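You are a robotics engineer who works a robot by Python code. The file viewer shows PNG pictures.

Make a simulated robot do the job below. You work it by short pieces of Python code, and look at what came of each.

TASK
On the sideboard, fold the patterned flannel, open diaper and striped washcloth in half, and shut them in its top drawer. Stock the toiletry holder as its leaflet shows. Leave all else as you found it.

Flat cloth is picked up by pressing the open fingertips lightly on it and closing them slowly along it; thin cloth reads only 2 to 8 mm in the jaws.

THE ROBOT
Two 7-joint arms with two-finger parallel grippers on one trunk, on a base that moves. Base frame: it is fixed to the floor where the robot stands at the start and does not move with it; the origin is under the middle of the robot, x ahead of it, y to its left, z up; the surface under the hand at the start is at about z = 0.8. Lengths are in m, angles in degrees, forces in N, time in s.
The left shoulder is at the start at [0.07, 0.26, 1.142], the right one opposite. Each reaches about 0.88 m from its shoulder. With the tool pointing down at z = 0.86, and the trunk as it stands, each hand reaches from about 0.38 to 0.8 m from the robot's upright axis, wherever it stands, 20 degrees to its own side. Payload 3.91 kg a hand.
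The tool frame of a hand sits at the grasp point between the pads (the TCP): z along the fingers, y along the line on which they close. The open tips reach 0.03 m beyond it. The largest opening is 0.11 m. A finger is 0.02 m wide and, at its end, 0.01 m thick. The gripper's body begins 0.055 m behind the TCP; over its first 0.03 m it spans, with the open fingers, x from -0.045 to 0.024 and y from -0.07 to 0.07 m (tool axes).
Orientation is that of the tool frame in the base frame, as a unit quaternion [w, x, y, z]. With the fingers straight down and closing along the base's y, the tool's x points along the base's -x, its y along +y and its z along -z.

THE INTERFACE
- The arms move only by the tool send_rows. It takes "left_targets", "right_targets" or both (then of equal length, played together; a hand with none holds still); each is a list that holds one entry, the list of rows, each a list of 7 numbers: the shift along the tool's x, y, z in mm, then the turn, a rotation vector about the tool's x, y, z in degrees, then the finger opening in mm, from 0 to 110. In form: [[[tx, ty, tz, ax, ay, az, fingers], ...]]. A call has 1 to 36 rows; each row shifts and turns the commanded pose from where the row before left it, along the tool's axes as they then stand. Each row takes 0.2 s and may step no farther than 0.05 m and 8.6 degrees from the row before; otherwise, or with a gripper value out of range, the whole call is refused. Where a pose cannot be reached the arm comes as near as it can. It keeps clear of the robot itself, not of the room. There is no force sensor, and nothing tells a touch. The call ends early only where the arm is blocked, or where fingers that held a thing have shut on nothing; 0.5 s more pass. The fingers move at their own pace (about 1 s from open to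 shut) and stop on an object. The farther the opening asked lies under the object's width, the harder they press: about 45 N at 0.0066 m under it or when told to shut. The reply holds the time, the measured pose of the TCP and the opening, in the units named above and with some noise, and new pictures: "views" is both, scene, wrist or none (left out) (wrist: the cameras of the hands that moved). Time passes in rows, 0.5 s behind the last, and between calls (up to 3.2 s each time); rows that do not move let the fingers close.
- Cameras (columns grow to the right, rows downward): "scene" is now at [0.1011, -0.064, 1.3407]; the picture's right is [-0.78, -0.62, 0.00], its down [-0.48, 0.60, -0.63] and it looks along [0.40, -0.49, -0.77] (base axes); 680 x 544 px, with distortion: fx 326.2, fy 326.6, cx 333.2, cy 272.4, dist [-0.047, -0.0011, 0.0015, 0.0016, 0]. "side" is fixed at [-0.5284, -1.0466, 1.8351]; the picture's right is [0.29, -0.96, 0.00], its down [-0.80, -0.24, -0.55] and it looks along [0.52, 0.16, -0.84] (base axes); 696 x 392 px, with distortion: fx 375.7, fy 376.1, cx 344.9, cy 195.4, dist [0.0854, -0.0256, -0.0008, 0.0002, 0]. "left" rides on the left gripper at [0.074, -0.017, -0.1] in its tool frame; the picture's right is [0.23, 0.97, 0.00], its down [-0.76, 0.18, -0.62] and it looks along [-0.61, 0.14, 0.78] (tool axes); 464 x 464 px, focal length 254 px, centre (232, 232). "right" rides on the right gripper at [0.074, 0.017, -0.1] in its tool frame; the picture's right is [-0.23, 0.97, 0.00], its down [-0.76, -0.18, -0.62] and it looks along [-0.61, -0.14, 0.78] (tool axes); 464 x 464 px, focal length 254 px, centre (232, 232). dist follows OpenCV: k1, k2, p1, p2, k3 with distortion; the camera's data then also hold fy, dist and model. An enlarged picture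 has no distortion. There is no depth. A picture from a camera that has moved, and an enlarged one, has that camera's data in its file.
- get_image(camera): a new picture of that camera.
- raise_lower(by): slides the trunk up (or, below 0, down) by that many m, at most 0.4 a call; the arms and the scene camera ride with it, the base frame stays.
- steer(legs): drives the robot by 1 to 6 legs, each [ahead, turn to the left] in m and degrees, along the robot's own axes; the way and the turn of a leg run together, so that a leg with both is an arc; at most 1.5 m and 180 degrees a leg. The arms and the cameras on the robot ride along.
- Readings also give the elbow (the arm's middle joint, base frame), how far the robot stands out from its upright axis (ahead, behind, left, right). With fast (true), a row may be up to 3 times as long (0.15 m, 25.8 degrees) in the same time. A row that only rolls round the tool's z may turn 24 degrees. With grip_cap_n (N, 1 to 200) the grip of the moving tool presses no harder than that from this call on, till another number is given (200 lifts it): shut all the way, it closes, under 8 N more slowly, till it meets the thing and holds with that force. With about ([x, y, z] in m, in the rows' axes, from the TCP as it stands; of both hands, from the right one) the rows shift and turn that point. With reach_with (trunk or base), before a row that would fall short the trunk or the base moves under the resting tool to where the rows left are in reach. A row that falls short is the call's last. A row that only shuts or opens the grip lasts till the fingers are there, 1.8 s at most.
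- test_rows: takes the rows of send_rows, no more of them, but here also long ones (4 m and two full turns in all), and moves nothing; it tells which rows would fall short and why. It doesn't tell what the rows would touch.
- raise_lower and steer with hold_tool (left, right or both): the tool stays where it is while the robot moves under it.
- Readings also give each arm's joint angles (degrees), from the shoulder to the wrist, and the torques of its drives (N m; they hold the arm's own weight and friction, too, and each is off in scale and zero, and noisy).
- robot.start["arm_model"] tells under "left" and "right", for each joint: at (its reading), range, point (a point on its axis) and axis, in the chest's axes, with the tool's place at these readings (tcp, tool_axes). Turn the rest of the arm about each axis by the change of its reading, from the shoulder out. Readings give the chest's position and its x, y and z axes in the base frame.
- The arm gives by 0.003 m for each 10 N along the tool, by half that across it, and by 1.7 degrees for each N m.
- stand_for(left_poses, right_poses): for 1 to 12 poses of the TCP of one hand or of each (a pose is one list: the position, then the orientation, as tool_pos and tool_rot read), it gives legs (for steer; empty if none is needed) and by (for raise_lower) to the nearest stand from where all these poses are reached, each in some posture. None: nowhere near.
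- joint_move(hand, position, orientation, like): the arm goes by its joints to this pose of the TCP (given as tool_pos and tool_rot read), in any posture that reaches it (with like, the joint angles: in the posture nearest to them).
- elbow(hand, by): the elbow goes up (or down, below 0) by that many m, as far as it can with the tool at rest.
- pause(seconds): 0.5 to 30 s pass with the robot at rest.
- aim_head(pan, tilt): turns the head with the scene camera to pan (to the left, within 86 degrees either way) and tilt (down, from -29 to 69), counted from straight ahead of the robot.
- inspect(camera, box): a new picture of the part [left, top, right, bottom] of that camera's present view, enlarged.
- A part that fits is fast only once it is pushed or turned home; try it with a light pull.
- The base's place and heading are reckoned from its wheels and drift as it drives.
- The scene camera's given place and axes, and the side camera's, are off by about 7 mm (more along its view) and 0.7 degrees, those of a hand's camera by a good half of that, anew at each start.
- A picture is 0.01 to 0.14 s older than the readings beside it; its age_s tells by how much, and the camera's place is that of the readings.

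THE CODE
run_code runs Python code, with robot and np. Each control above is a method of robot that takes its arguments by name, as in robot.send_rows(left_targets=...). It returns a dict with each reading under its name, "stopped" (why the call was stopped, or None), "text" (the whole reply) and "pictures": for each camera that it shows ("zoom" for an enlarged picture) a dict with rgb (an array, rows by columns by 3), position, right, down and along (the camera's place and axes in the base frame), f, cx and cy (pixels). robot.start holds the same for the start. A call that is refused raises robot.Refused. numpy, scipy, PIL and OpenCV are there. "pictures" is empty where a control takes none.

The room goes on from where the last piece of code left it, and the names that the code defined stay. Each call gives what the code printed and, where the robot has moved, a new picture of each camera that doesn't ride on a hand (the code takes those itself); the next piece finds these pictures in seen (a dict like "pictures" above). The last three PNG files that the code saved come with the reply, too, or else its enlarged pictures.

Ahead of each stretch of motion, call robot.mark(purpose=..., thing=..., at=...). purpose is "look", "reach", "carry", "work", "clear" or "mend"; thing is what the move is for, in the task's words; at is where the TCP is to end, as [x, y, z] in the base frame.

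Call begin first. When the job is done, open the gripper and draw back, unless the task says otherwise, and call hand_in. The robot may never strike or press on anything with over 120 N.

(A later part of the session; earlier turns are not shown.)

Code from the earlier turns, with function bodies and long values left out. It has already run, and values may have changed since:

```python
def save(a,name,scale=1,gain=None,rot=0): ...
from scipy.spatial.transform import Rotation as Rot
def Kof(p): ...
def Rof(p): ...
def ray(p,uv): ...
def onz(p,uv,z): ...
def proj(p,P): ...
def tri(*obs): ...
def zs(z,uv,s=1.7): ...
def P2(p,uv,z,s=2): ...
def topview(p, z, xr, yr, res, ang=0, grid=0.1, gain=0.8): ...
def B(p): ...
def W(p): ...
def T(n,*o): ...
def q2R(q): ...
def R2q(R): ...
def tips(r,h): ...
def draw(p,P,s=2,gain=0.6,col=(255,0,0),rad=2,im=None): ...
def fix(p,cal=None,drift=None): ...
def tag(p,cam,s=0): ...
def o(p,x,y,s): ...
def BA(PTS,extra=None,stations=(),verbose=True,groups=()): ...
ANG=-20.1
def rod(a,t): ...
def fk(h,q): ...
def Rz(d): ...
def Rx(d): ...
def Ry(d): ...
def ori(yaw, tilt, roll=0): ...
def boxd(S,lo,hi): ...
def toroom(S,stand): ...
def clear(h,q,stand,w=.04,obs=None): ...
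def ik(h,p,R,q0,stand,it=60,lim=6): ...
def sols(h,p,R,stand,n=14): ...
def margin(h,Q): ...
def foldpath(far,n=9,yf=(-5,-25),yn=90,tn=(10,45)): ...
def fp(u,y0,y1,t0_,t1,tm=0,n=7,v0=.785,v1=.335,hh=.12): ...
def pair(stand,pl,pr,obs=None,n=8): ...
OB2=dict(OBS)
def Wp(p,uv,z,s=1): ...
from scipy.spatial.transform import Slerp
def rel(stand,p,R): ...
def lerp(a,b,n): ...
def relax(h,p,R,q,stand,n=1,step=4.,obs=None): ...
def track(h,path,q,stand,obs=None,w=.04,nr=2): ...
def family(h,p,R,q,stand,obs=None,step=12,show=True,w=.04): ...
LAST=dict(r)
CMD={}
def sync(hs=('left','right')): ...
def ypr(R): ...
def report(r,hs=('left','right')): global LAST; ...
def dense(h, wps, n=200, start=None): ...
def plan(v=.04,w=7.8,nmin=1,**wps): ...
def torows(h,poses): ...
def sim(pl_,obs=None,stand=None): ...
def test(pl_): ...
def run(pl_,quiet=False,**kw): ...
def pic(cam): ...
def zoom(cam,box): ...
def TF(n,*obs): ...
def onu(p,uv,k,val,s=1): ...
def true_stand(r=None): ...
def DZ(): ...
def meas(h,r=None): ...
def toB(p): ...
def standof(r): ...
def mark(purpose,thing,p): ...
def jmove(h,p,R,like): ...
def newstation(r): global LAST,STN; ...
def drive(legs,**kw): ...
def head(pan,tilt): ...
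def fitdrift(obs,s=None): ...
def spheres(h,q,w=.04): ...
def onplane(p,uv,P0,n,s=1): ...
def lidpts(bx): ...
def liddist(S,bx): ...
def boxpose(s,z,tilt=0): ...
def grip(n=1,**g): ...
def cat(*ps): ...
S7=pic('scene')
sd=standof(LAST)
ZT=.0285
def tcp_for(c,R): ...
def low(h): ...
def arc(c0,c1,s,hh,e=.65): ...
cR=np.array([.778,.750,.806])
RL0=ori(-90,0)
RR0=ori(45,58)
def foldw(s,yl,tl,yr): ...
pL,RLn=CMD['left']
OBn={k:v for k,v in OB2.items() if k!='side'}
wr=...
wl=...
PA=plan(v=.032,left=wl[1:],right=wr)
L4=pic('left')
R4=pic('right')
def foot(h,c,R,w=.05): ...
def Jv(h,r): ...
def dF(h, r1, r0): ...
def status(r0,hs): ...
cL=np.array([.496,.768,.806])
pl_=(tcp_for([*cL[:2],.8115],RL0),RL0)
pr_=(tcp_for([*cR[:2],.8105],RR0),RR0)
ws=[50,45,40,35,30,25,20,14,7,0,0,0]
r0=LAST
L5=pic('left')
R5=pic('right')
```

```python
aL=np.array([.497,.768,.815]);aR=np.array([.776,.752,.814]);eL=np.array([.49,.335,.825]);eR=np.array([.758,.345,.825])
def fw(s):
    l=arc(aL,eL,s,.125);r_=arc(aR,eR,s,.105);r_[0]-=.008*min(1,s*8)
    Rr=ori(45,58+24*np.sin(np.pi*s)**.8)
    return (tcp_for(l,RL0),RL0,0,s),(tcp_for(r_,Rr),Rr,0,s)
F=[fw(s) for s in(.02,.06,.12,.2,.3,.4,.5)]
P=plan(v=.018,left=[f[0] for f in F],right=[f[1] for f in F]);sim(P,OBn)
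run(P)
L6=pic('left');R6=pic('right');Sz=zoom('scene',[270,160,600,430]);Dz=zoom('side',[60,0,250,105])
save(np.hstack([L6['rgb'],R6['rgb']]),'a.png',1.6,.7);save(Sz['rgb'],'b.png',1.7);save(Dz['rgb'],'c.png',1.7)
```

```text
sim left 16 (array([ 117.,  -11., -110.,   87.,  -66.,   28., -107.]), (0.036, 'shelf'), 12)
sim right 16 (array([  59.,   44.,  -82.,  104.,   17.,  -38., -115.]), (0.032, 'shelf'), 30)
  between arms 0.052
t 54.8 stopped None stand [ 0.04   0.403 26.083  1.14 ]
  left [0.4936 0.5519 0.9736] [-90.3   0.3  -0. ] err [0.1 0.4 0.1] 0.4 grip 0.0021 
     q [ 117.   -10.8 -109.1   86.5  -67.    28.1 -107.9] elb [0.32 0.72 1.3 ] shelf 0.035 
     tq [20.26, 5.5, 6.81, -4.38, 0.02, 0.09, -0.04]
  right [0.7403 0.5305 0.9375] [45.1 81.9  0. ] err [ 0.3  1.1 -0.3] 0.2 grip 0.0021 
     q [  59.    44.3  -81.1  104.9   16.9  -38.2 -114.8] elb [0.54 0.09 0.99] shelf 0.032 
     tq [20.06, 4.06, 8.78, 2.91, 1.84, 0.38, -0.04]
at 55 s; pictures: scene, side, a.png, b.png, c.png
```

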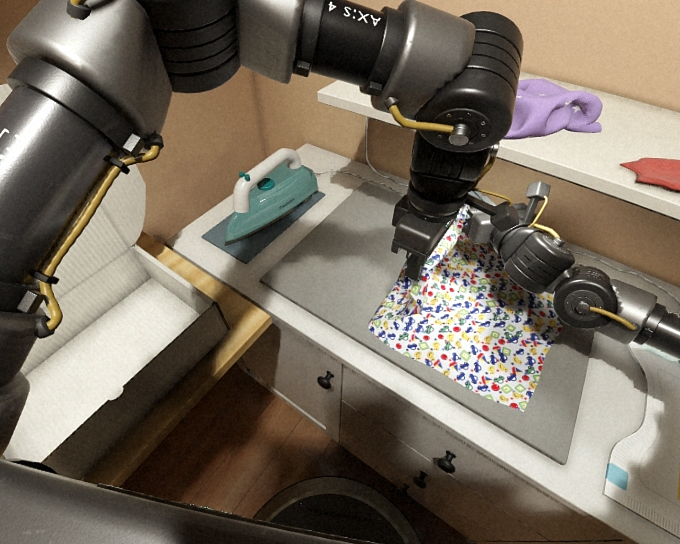

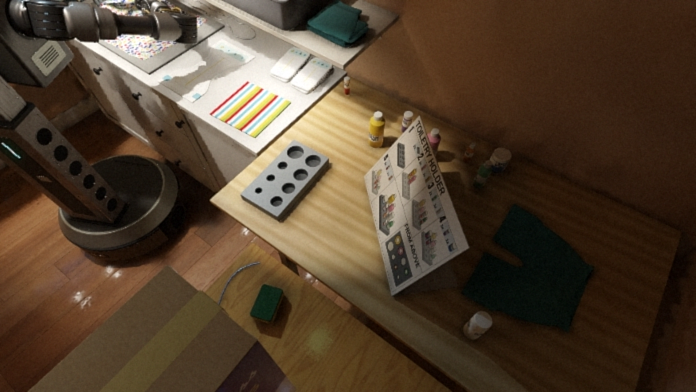

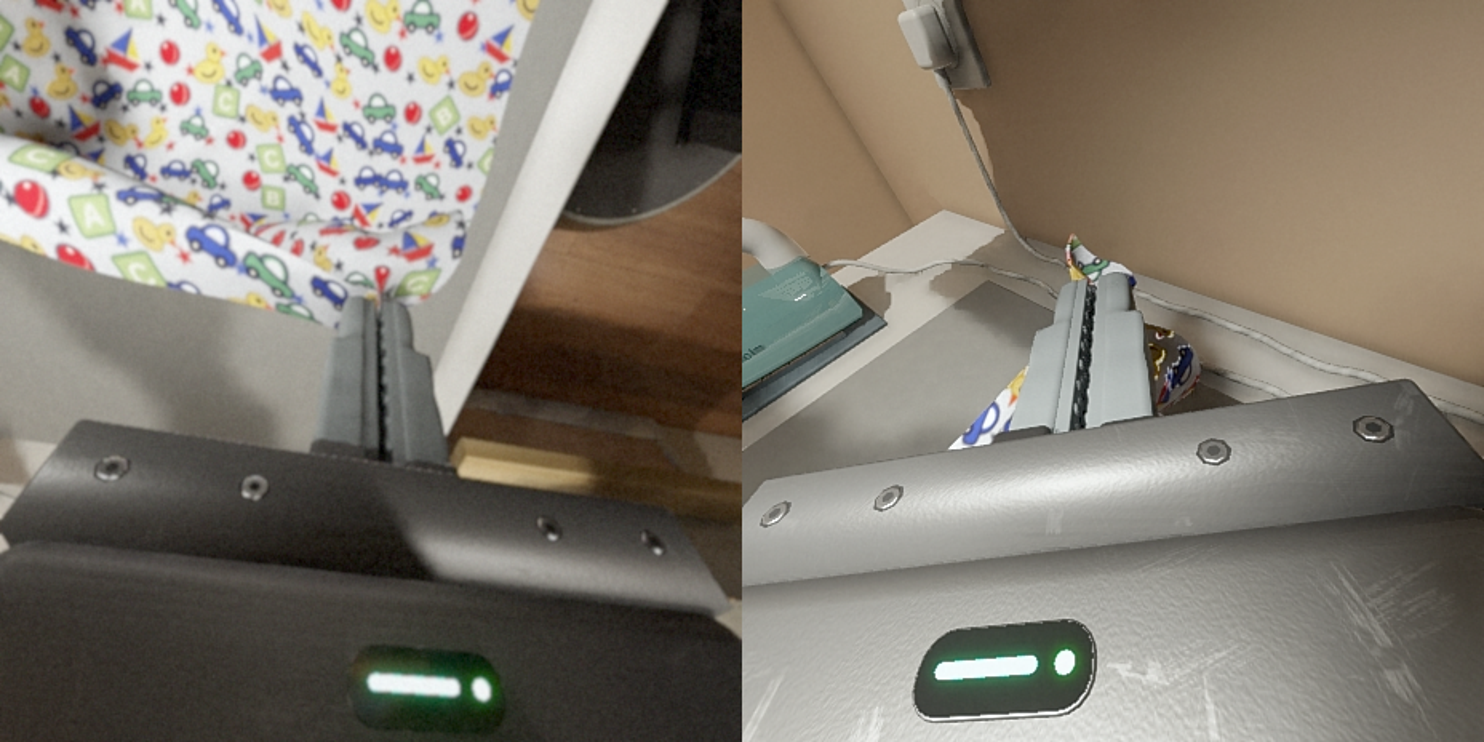

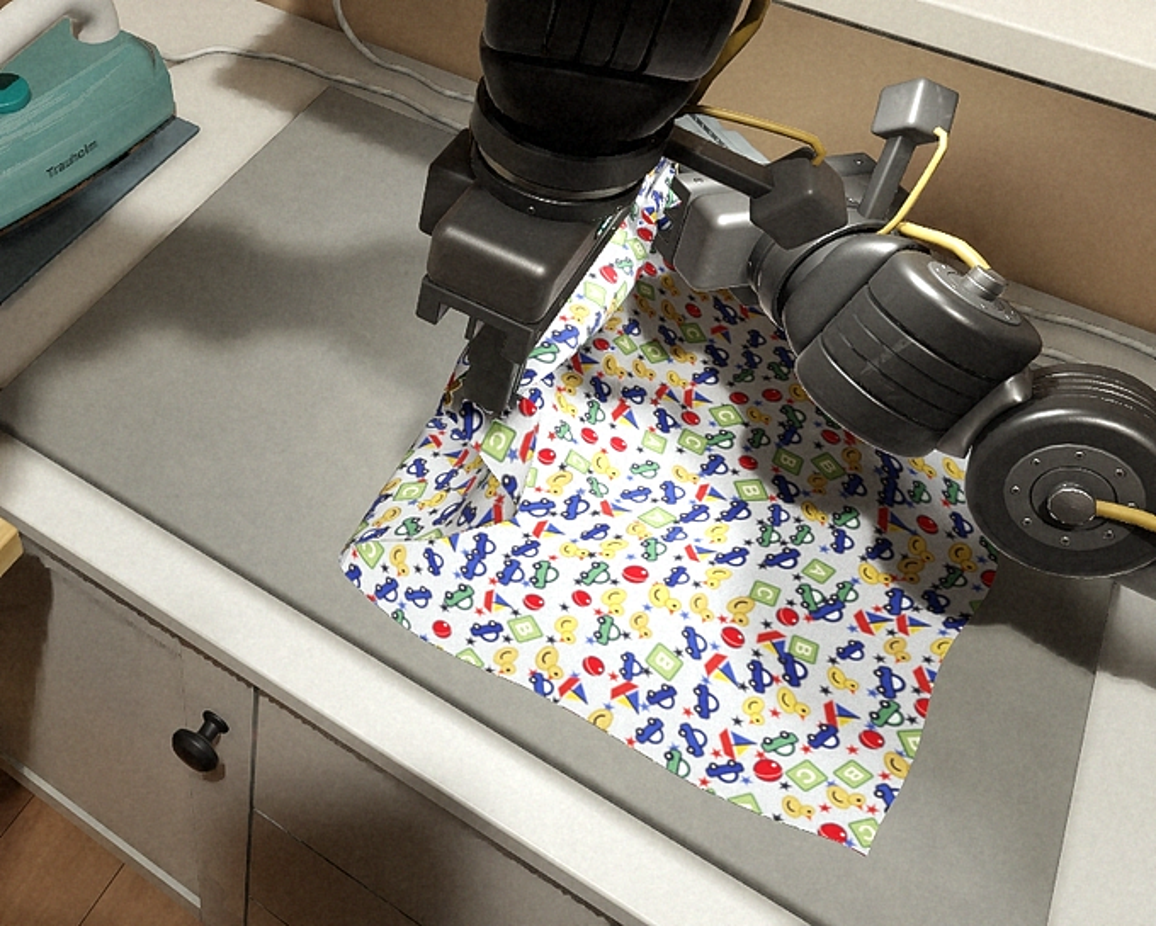

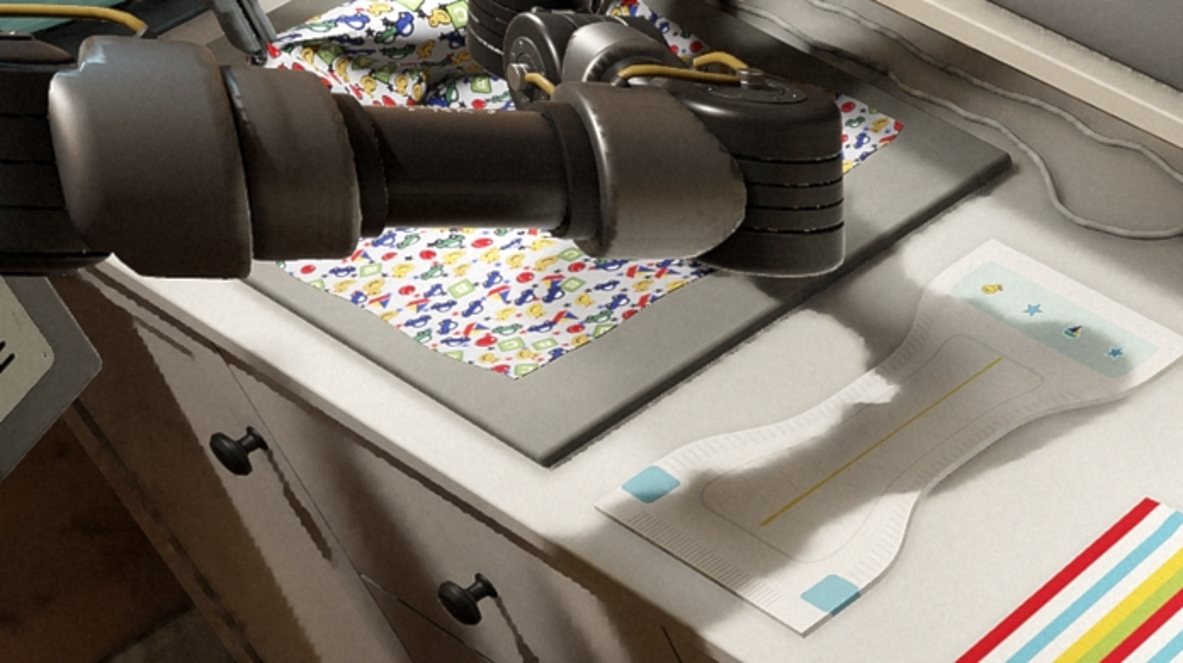

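```python
print('NR',Wp(Sz,(869,855),.813,1.7),'fold near',Wp(Sz,(341,562),.83,1.7),'FR',Wp(Dz,(904,124),.813,1.7))
def between(a,b):return round(min((np.linalg.norm(A[:,None,:3]-B_[None,:,:3],axis=2)-A[:,None,3]-B_[None,:,3]).min() for A,B_ in zip(a,b)),3)
def simturn(s1,obs,n=10,q=None,poses=None,show=True):
    s0=np.array(standof(LAST));out={};SS={}
    for h in('left','right'):
        qq=np.array(LAST[h+'_joint angles']) if q is None else q[h];w=(9,'');m=99;SS[h]=[]
        for t in np.linspace(0,1,n):
            s=s0+(np.array(s1)-s0)*t;qq,e=ik(h,*(poses or CMD)[h],qq,s,30,lim=2)
            d,S=clear(h,qq,s,.01,obs);k=min(d,key=d.get);w=min(w,(round(float(d[k]),3),k));m=min(m,margin(h,qq[None]));SS[h].append(S)
        out[h]=qq
        if show:print('   turn',h,qq.round(),round(e,4),w,round(m))
    if show:print('   between',between(SS['left'],SS['right']))
    return out
def fw2(s,fl,fr,eL,eR):
    t=(s-.5)*2;l=arc(aL,eL,s,.125);r_=arc(aR,eR,s,.105);r_[0]-=.008
    Rl=Rx(fl*t)@RL0;Rr=Slerp([0,1],Rot.from_matrix([ori(45,82),Rx(fr)@ori(45,58)]))(t).as_matrix()
    return (l-Rl[:,2]*ZT,Rl,0,t+1e-3),(r_-Rr[:,2]*ZT,Rr,0,t+1e-3)
for hd,fl,fr in((6,0,30),(0,8,30),(-5,15,30),(-5,15,20)):
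    s1=[sd[0],sd[1],hd,1.14];print(hd,fl,fr);q=simturn(s1,OBn)
    F=[fw2(s,fl,fr,[.488,.345,.85],[.765,.35,.855]) for s in np.linspace(.5,1,10)]
    a=track('left',[f[0][:2] for f in F],q['left'],s1,OB2,w=.01,nr=0);b=track('right',[f[1][:2] for f in F],q['right'],s1,OB2,w=.01,nr=0)
    print('  ',[None if t is None else (t[0][-1].round(),t[1],round(margin(h,t[0]))) for h,t in(('left',a),('right',b))],between(a[2],b[2]) if a and b else'')
```

```text
NR [0.4509 0.3118 0.813 ] fold near [0.4341 0.5897 0.83  ] FR [0.8051 0.3215 0.813 ]
6 0 30
   turn left [ 117.   14. -109.  111.  -70.   20.  -90.] 0.0 (0.035, 'shelf') 12
   turn right [  65.   16.  -83.   83.    6.  -27. -112.] 0.0 (0.032, 'shelf') 39
   between 0.075
   [(array([ 106.,  -17., -111.,   86.,  -65.,   17.,  -82.]), (0.031, 'shelf'), 6), (array([ 55.,  40., -78.,  85.,   3.,   2., -95.]), (0.008, 'side'), 39)] 0.081
0 8 30
   turn left [ 118.   22. -109.  118.  -70.   19.  -85.] 0.0 (0.035, 'shelf') 12
   turn right [  66.    7.  -84.   75.    4.  -22. -112.] 0.0 (0.032, 'shelf') 30
   between 0.075
   [(array([ 107.,  -17., -114.,   86.,  -70.,   20.,  -78.]), (0.031, 'shelf'), 6), (array([ 58.,  31., -78.,  78.,  -1.,   6., -96.]), (0.008, 'side'), 30)] 0.06
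-5 15 30
   turn left [ 119.   28. -110.  124.  -71.   18.  -81.] 0.0 (0.035, 'shelf') 12
   turn right [  67.    0.  -85.   68.    3.  -17. -112.] 0.0001 (0.032, 'shelf') 23
   between 0.075
   [(array([ 108.,  -17., -117.,   86.,  -74.,   23.,  -76.]), (0.031, 'shelf'), 6), (array([ 59.,  23., -78.,  71.,  -4.,   9., -97.]), (0.008, 'side'), 23)] 0.039
-5 15 20
   turn left [ 119.   28. -110.  124.  -71.   18.  -81.] 0.0 (0.035, 'shelf') 12
   turn right [  67.    0.  -85.   68.    3.  -17. -112.] 0.0001 (0.032, 'shelf') 23
   between 0.075
   [(array([ 108.,  -17., -117.,   86.,  -74.,   23.,  -76.]), (0.031, 'shelf'), 6), (array([ 64.,  24., -81.,  75., -11.,   1., -99.]), (0.022, 'shelf'), 23)] 0.029
at 55 s; pictures: none, as the robot has not moved
```

```python
mark('work','patterned flannel',[.488,.345,.87])
old=dict(CMD)
S8=drive([[0,-26]],hold_tool='both')
print([meas(h)[0]-old[h][0] for h in old])
F=[fw2(s,8,25,[.488,.345,.85],[.765,.35,.855]) for s in np.linspace(.55,.9,6)]
P=plan(v=.018,left=[f[0] for f in F],right=[f[1] for f in F]);sim(P,OB2)
save(S8['rgb'],'a.png',2,.8)
```

```text
t 60.2 stopped None stand [ 0.04   0.403 -0.217  1.141]
  left [0.496  0.5457 0.9734] [-90.8   0.4  -0. ] err [0. 0. 0.] 0.0 grip 0.0021 
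     q [ 118.4   21.6 -110.3  118.   -69.1   19.   -85.1] elb [0.42 0.77 1.3 ] shelf 0.034 
     tq [19.53, -0.28, 6.99, -3.43, -0.02, 0.08, -0.1]
  right [0.7422 0.5199 0.9372] [44.1 82.3 -0.2] err [0. 0. 0.] 0.0 grip 0.0021 
     q [  65.3    7.5  -82.7   75.     4.4  -22.  -113.6] elb [0.44 0.12 0.99] shelf 0.032 
     tq [24.74, -2.2, 8.59, 3.63, 1.84, 0.33, 0.05]
[array([ 0.0025, -0.0058, -0.0001]), array([ 0.0022, -0.0096, -0.0006])]
sim left 12 (array([ 114.,   -8., -110.,   97.,  -71.,   22.,  -77.]), (0.031, 'shelf'), 13)
sim right 12 (array([ 62.,  28., -77.,  84.,  -7.,  -7., -99.]), (0.024, 'shelf'), 32)
  between arms 0.065
at 60 s; pictures: scene, side, a.png
```

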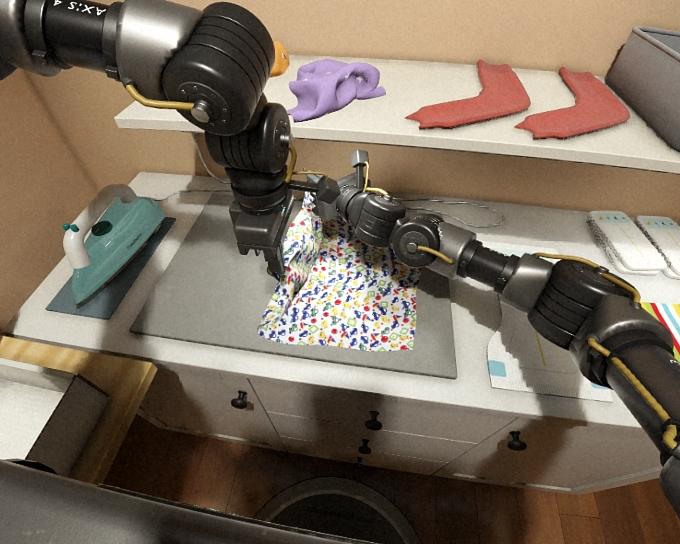

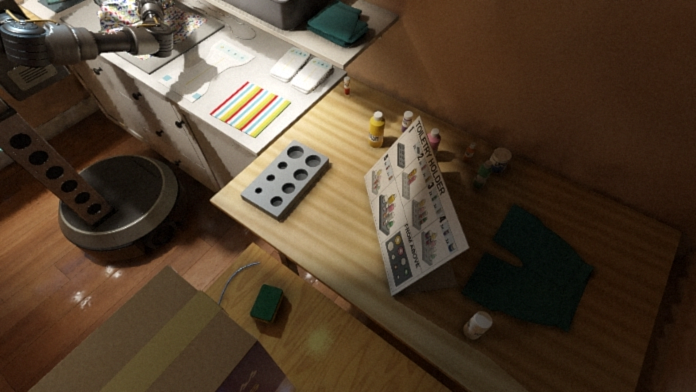

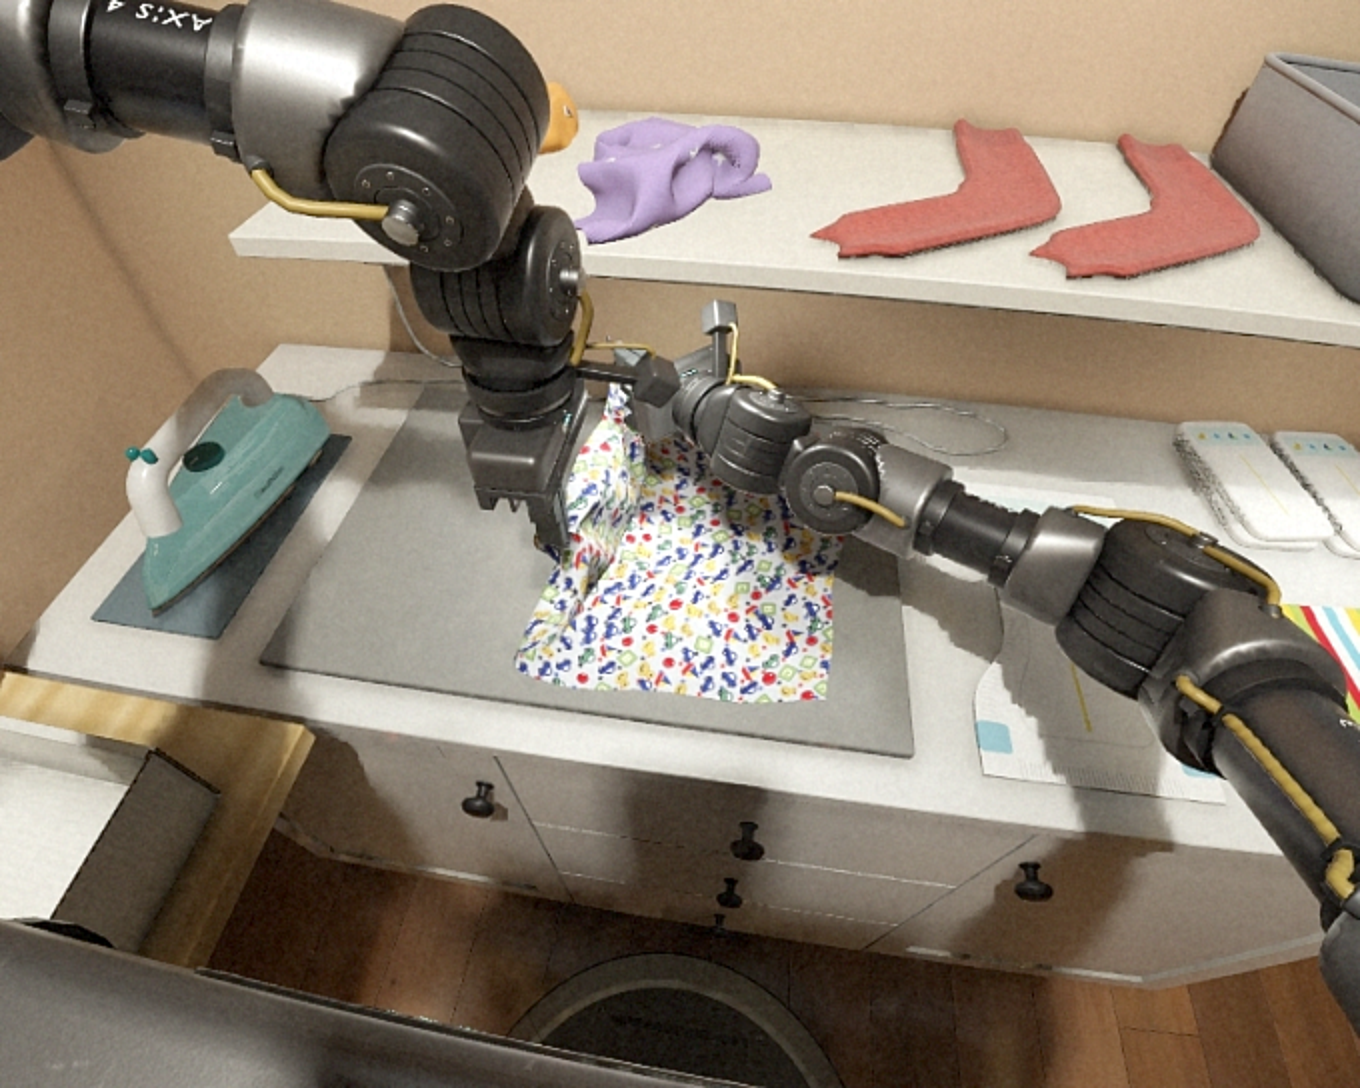

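```python
fitdrift([('k1',o(S8,747,848,2)),('k2',o(S8,729,898,2)),('kL',o(S8,478,805,2)),('kR',o(S8,1034,888,2)),('dNL',o(S8,983,774,2)),('dNR',o(S8,1225,803,2)),('matNR',o(S8,912,753,2)),('matNL',o(S8,261,661,2)),('sbFL',o(S8,279,343,2)),('ironpad',o(S8,219,638,2))])
print(meas('left')[0],meas('right')[0],Wp(S8,(825,699),.81,2))
F=[fw2(s,8,25,[.488,.345,.85],[.765,.35,.855]) for s in np.linspace(.57,.88,6)]
P=plan(v=.018,left=[f[0] for f in F],right=[f[1] for f in F]);run(P)
def look3(box=[230,160,480,380],sbox=[60,0,250,105]):
    global Lp,Rp,Sz,Dz
    Lp=pic('left');Rp=pic('right');Sz=zoom('scene',box);Dz=zoom('side',sbox)
    save(np.hstack([Lp['rgb'],Rp['rgb']]),'a.png',1.5,.7);save(Sz['rgb'],'b.png',1.7);save(Dz['rgb'],'c.png',1.7)
look3()
```

```text
drift [0.0096 0.0006] 0.062433403332201244 res [-0.6 -1.7 -1.4 -0.6  0.6  0.1  1.2  0.1  0.5 -0.4 -0.3 -0.1 -0.   1.6 -1.6 -0.2  1.4  0.9  0.1  0.4] stand [0.038 0.402 0.262 1.141]
[0.493  0.5486 0.9734] [0.7394 0.5248 0.9372] [0.4506 0.3124 0.81  ]
t 63.0 stopped None stand [0.038 0.401 0.262 1.141]
  left [0.4895 0.3922 0.9392] [ 87.1   6.1 176.9] err [ 0.5 -0.5 -0.2] 0.4 grip 0.0021 
     q [ 113.6   -6.3 -109.    98.   -71.7   21.5  -77.3] elb [0.45 0.59 1.28] shelf 0.05 
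     tq [20.81, 4.58, 7.16, -2.99, -0.26, 0.01, 0.0]
  right [0.7402 0.3762 0.9105] [50.1 78.  13.3] err [-0.2 -0.7 -0.4] 0.2 grip 0.0021 
     q [ 62.6  26.8 -77.   83.7  -6.7  -7.8 -99.7] elb [ 0.41 -0.01  0.98] shelf 0.059 
     tq [23.81, 0.8, 9.12, 3.72, 1.97, 0.29, 0.01]
at 63 s; pictures: scene, side, a.png, b.png, c.png
```

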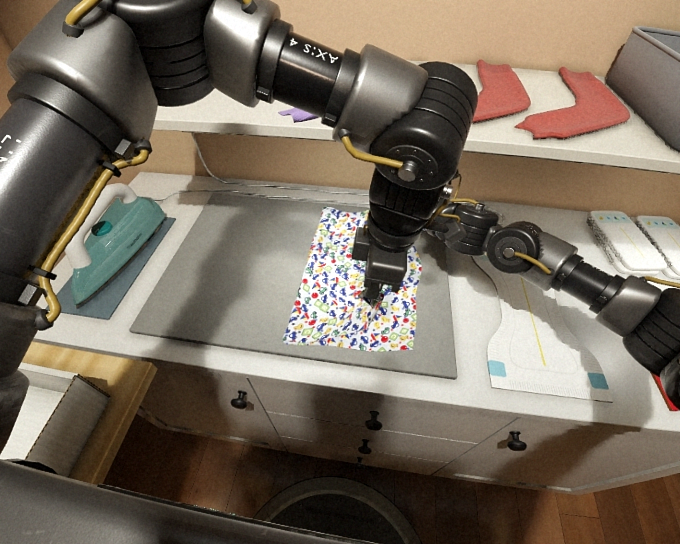

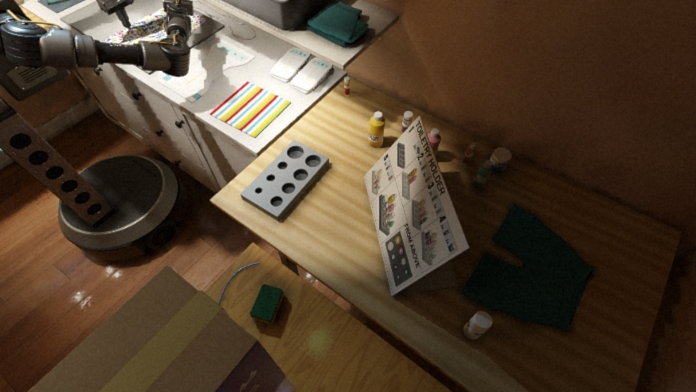

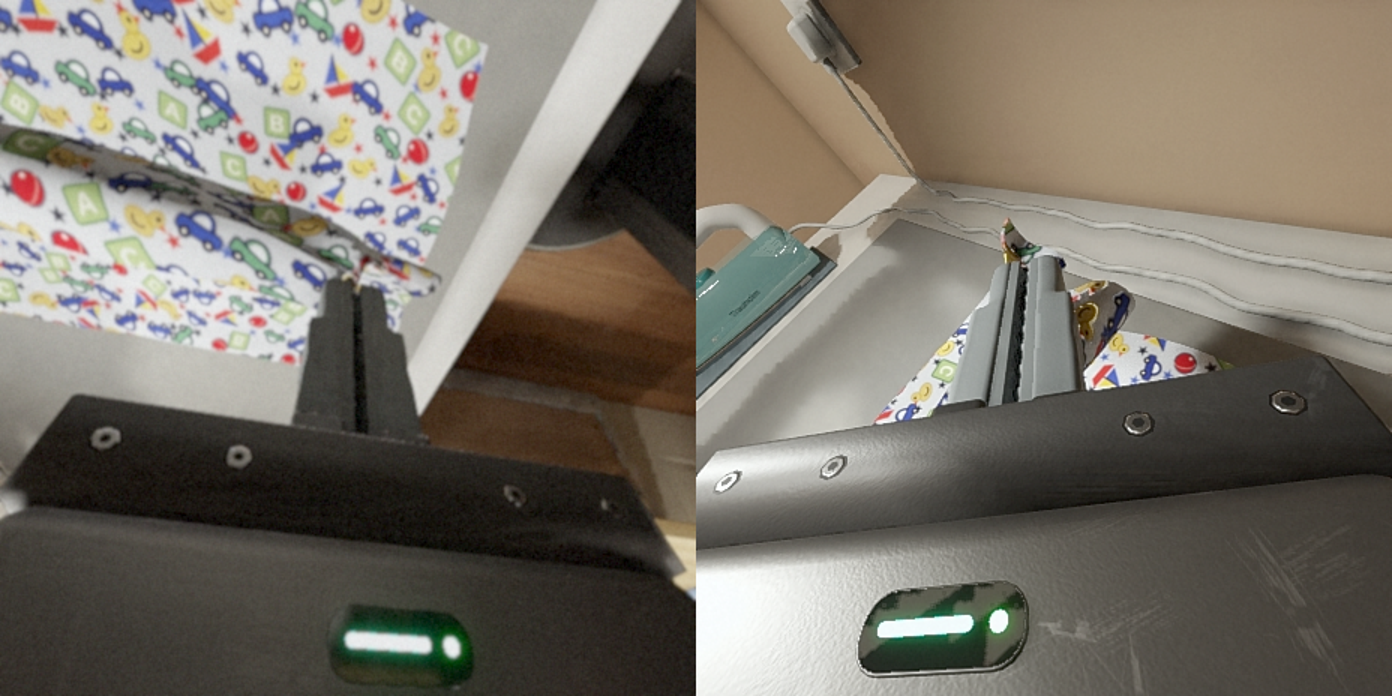

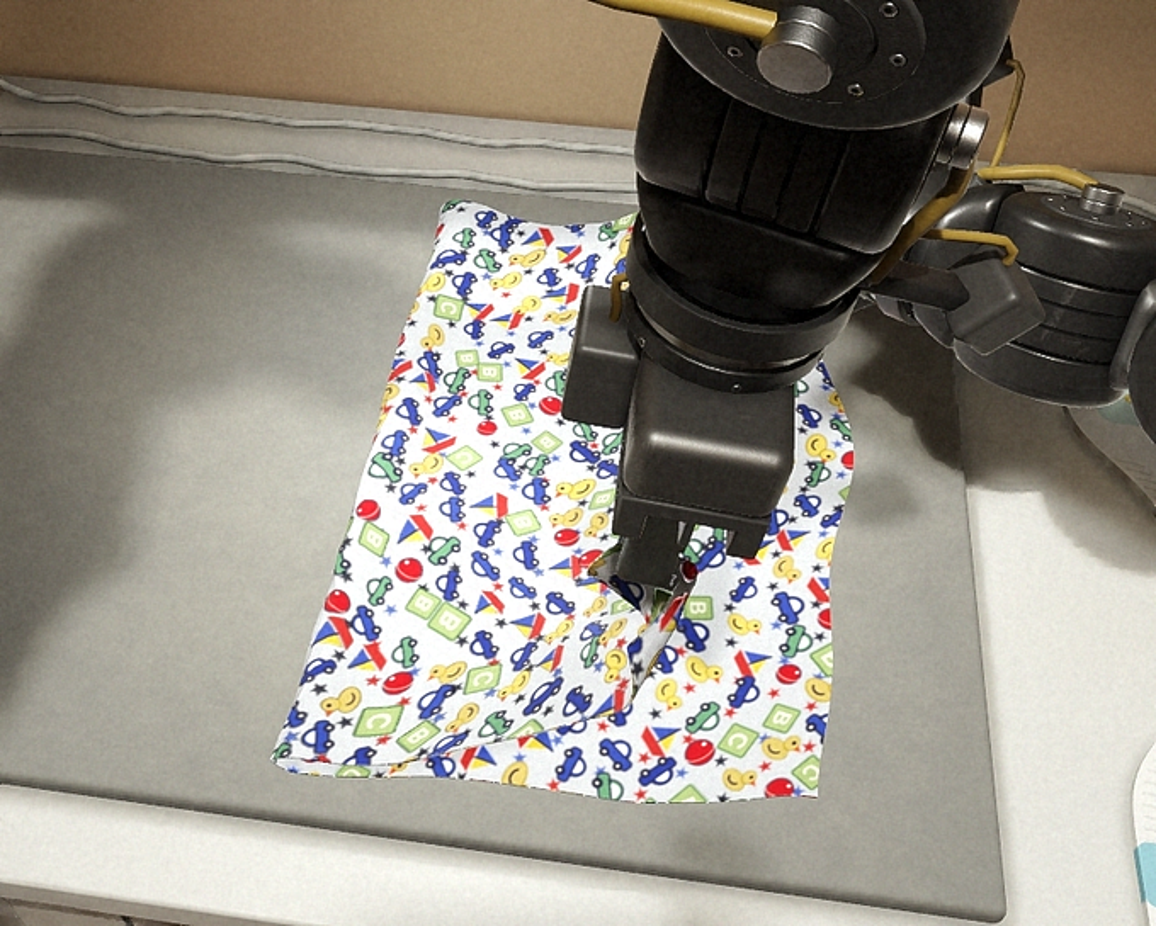

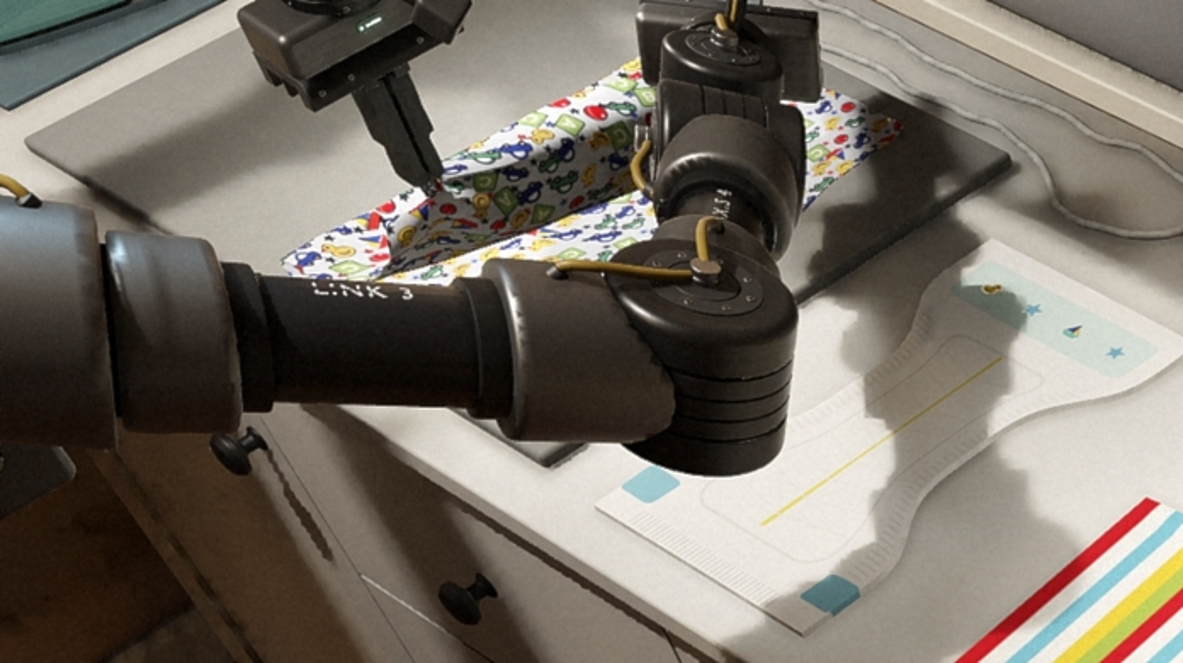

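```python
for n,uv in(('fold near',(271,760)),('fold mid',(372,450)),('fold far',(441,207)),('NR',(818,796)),('R mid',(853,450))):print(n,Wp(Sz,uv,.814,1.7))
print('FR',Wp(Dz,(904,124),.813,1.7))
save(topview(fix(Sz),.814,(.4,.85),(.25,.62),.0005,ANG,grid=.05,gain=1),'a.png')
save(topview(fix(S7),.814,(.4,.85),(.25,.82),.0005,ANG,grid=.05,gain=1),'b.png')
```

```text
fold near [0.4301 0.5431 0.814 ]
fold mid [0.6077 0.5361 0.814 ]
fold far [0.8022 0.5343 0.814 ]
NR [0.4485 0.3121 0.814 ]
R mid [0.6447 0.2939 0.814 ]
FR [0.8051 0.3215 0.813 ]
at 63 s; pictures: a.png, b.png
```

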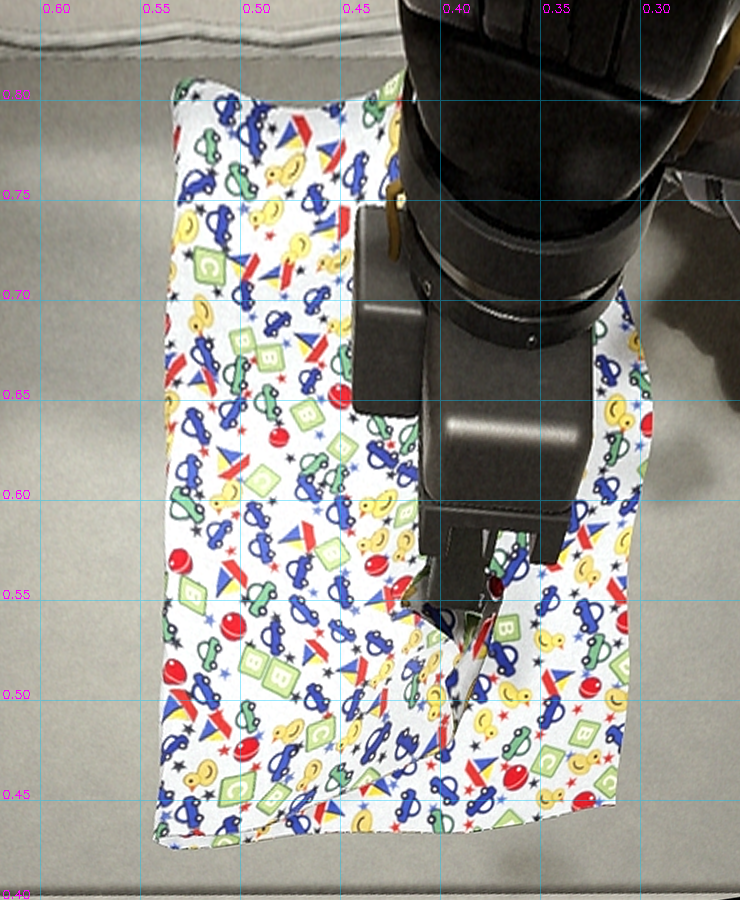

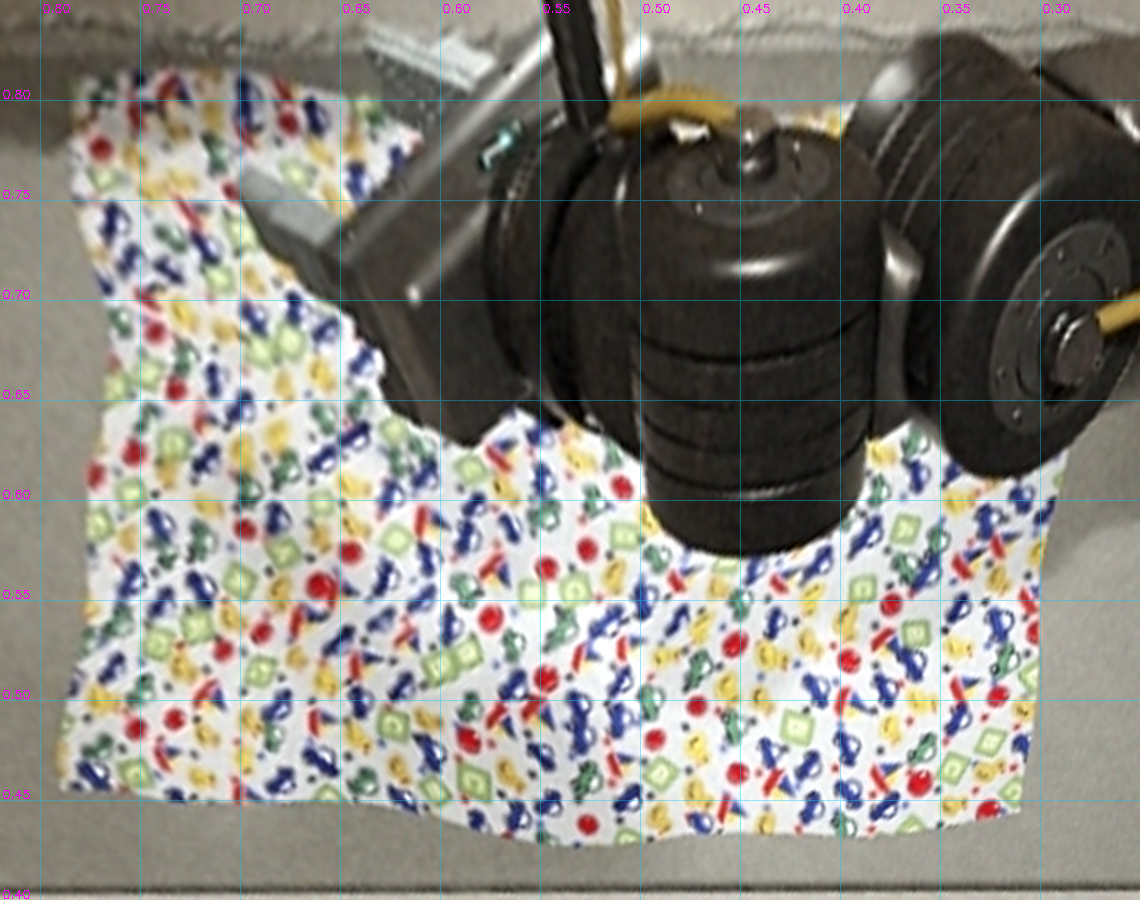

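```python
def tipw(c,R,g=0,t=None): 
    x=(np.array(c)-R[:,2]*ZT,R,g);return x if t is None else x+(t,)
Rl=Rx(10)@RL0;Rr=Rx(28)@ori(45,58)
P=plan(v=.012,left=[tipw([.486,.366,.875],Rl,0,1),tipw([.484,.346,.838],Rl,0,2)],right=[tipw([.76,.372,.875],Rx(26)@ori(45,61),0,1),tipw([.763,.353,.852],Rr,0,2)]);sim(P,OB2)
run(P);look3([280,180,460,370])
```

```text
sim left 9 (array([ 106.,  -19., -116.,   84.,  -71.,   20.,  -79.]), (0.05, 'shelf'), 4)
sim right 9 (array([ 57.,  29., -76.,  76.,  -4.,   5., -98.]), (0.009, 'side'), 50)
  between arms 0.052
t 65.3 stopped None stand [0.038 0.401 0.262 1.141]
  left [0.4844 0.3403 0.8655] [ 88.3   9.9 178.1] err [ 0.4 -0.8 -0.6] 0.4 grip 0.0021 
     q [ 105.9  -18.8 -115.3   84.7  -71.    19.7  -78.3] elb [0.44 0.51 1.22] shelf 0.062 
     tq [19.23, 3.04, 6.65, -1.63, -0.12, 0.64, 0.02]
  right [0.7446 0.3303 0.8572] [52.4 79.2 19.7] err [-1.3 -0.6 -0.1] 0.1 grip 0.0021 
     q [ 57.5  29.2 -76.2  76.5  -4.4   4.9 -98.3] elb [ 0.39 -0.02  0.96] side 0.009 
     tq [24.73, 2.83, 8.96, 2.93, 2.12, 0.19, 0.12]
at 65 s; pictures: scene, side, a.png, b.png, c.png
```

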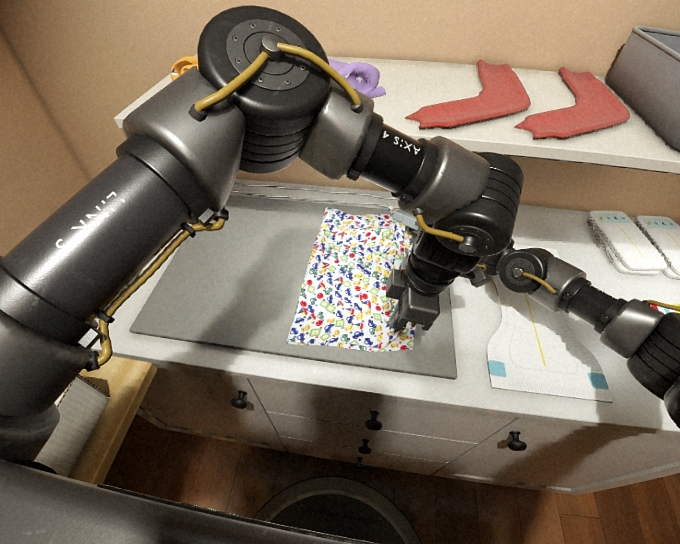

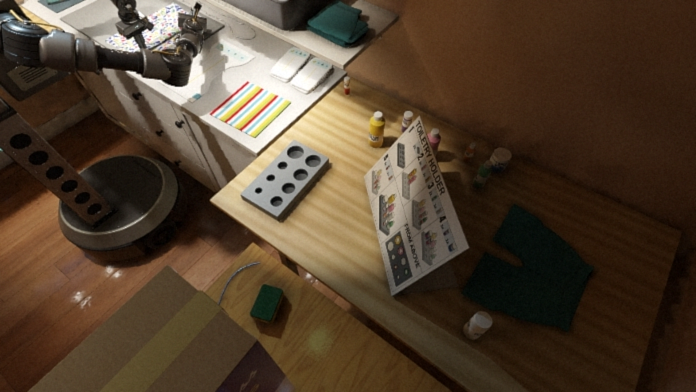

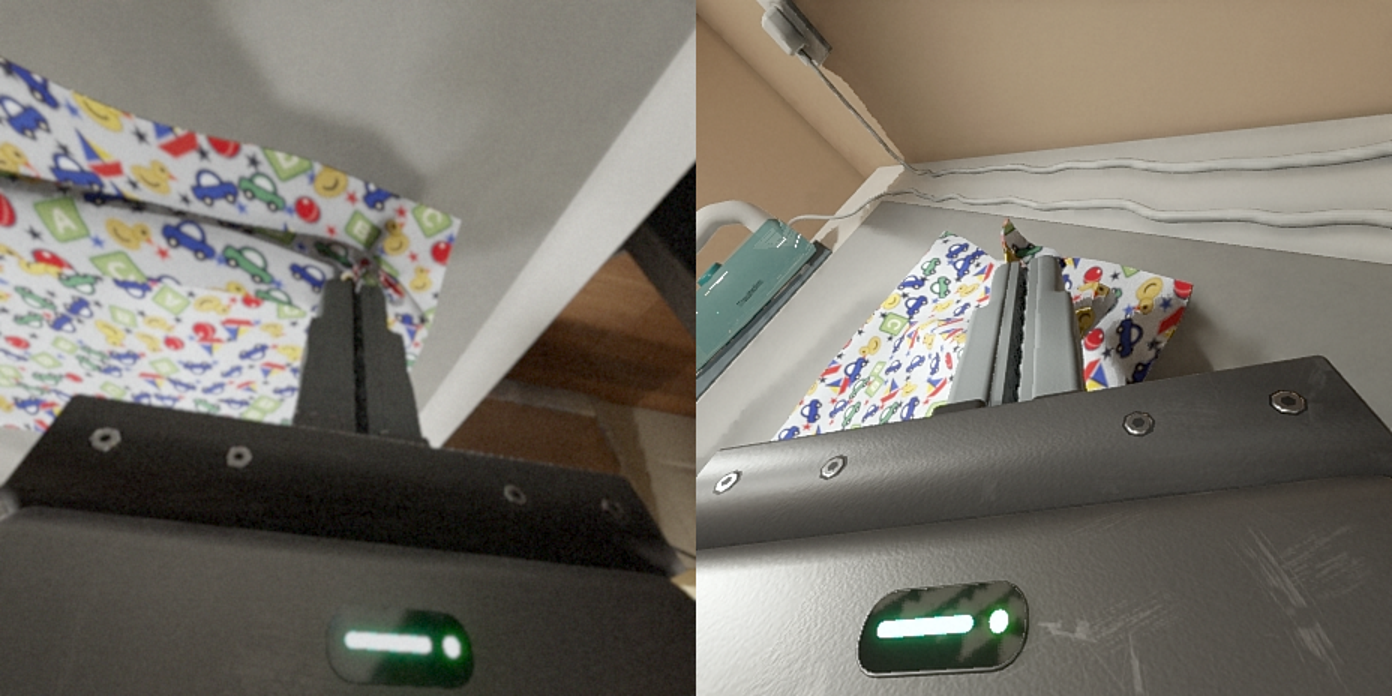

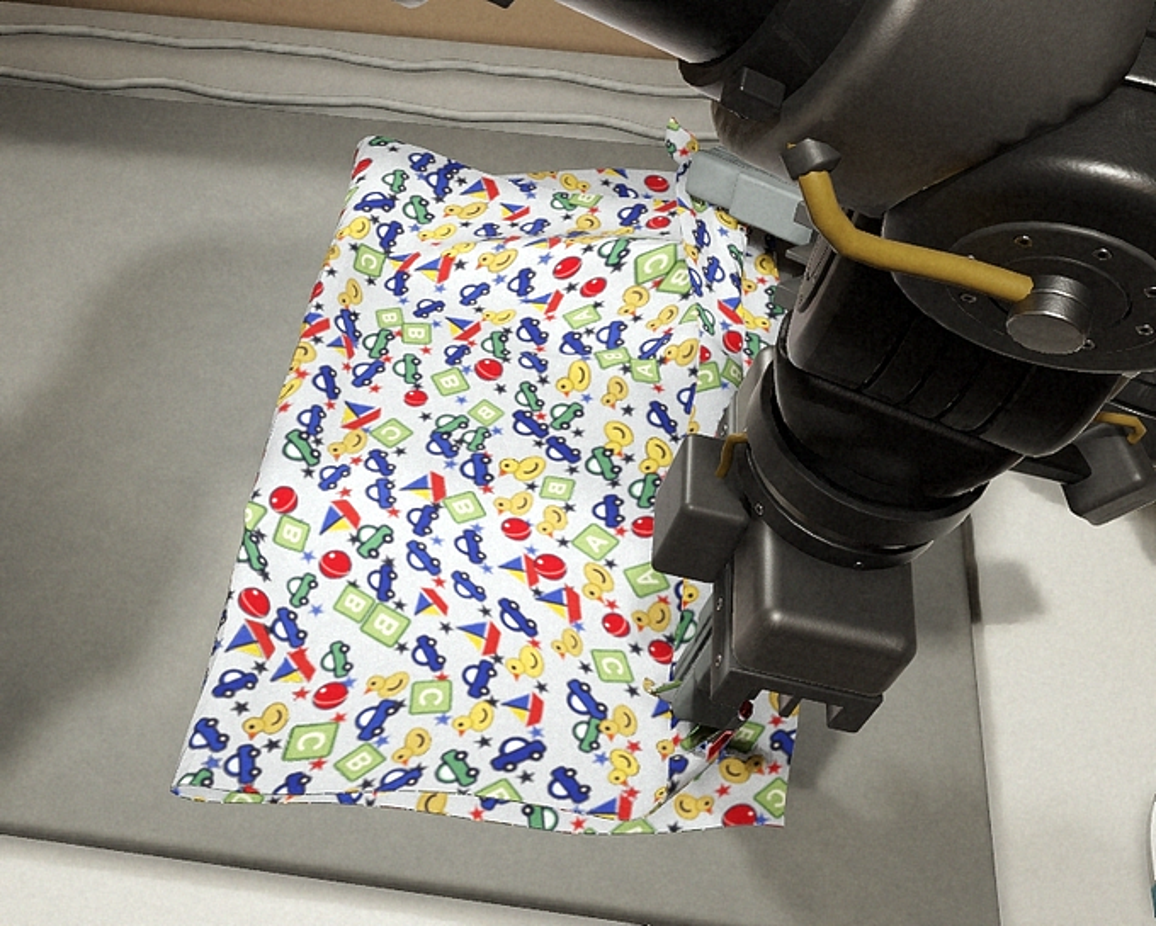

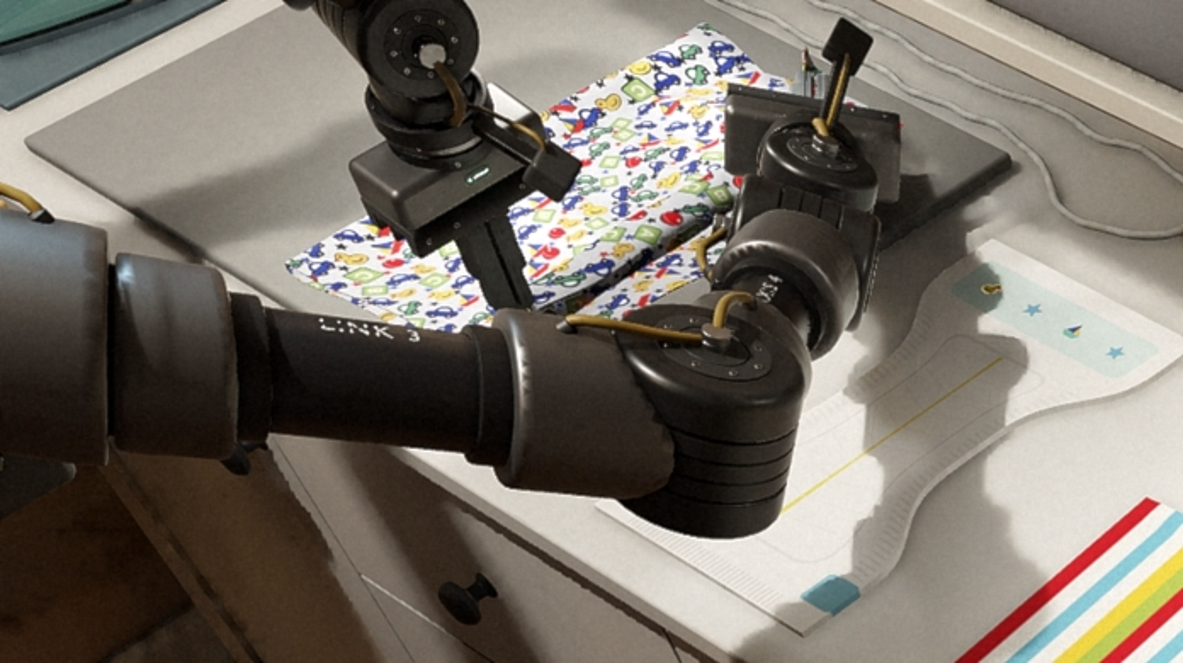

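```python
pl_,Rl=CMD['left'];pr_,Rr=CMD['right']
mark('clear','patterned flannel',pl_+[0,0,.05])
run(grip(left=30,right=30),quiet=True)
P=plan(v=.018,left=[(pl_+[0,0,.05],Rl,40)],right=[(pr_+[-.02,-.025,.045],Rr,40)]);sim(P,OB2);run(P);look3([280,180,460,370])
```

```text
sim left 5 (array([ 112.,  -18., -112.,   85.,  -74.,   25.,  -80.]), (0.055, 'shelf'), 4)
sim right 5 (array([ 59.,  36., -75.,  87.,  -7.,   1., -95.]), (0.015, 'side'), 53)
  between arms 0.054
t 67.5 stopped None stand [0.038 0.401 0.262 1.141]
  left [0.4846 0.3409 0.9161] [  92.    10.3 -178.1] err [ 0.6 -0.2  0. ] 0.5 grip 0.0391 
     q [ 112.1  -18.  -112.7   85.6  -72.7   25.6  -79.2] elb [0.43 0.51 1.26] shelf 0.053 
     tq [20.26, 4.55, 6.24, -4.14, -0.52, 0.18, -0.05]
  right [0.7253 0.3054 0.9025] [52.3 79.  19.8] err [-0.6 -0.4  0.2] 0.2 grip 0.0401 
     q [ 59.5  35.8 -74.5  87.   -7.4   0.6 -94.9] elb [ 0.38 -0.06  0.98] side 0.055 
     tq [22.94, 2.44, 9.08, 3.33, 1.89, 0.46, -0.01]
at 68 s; pictures: scene, side, a.png, b.png, c.png
```

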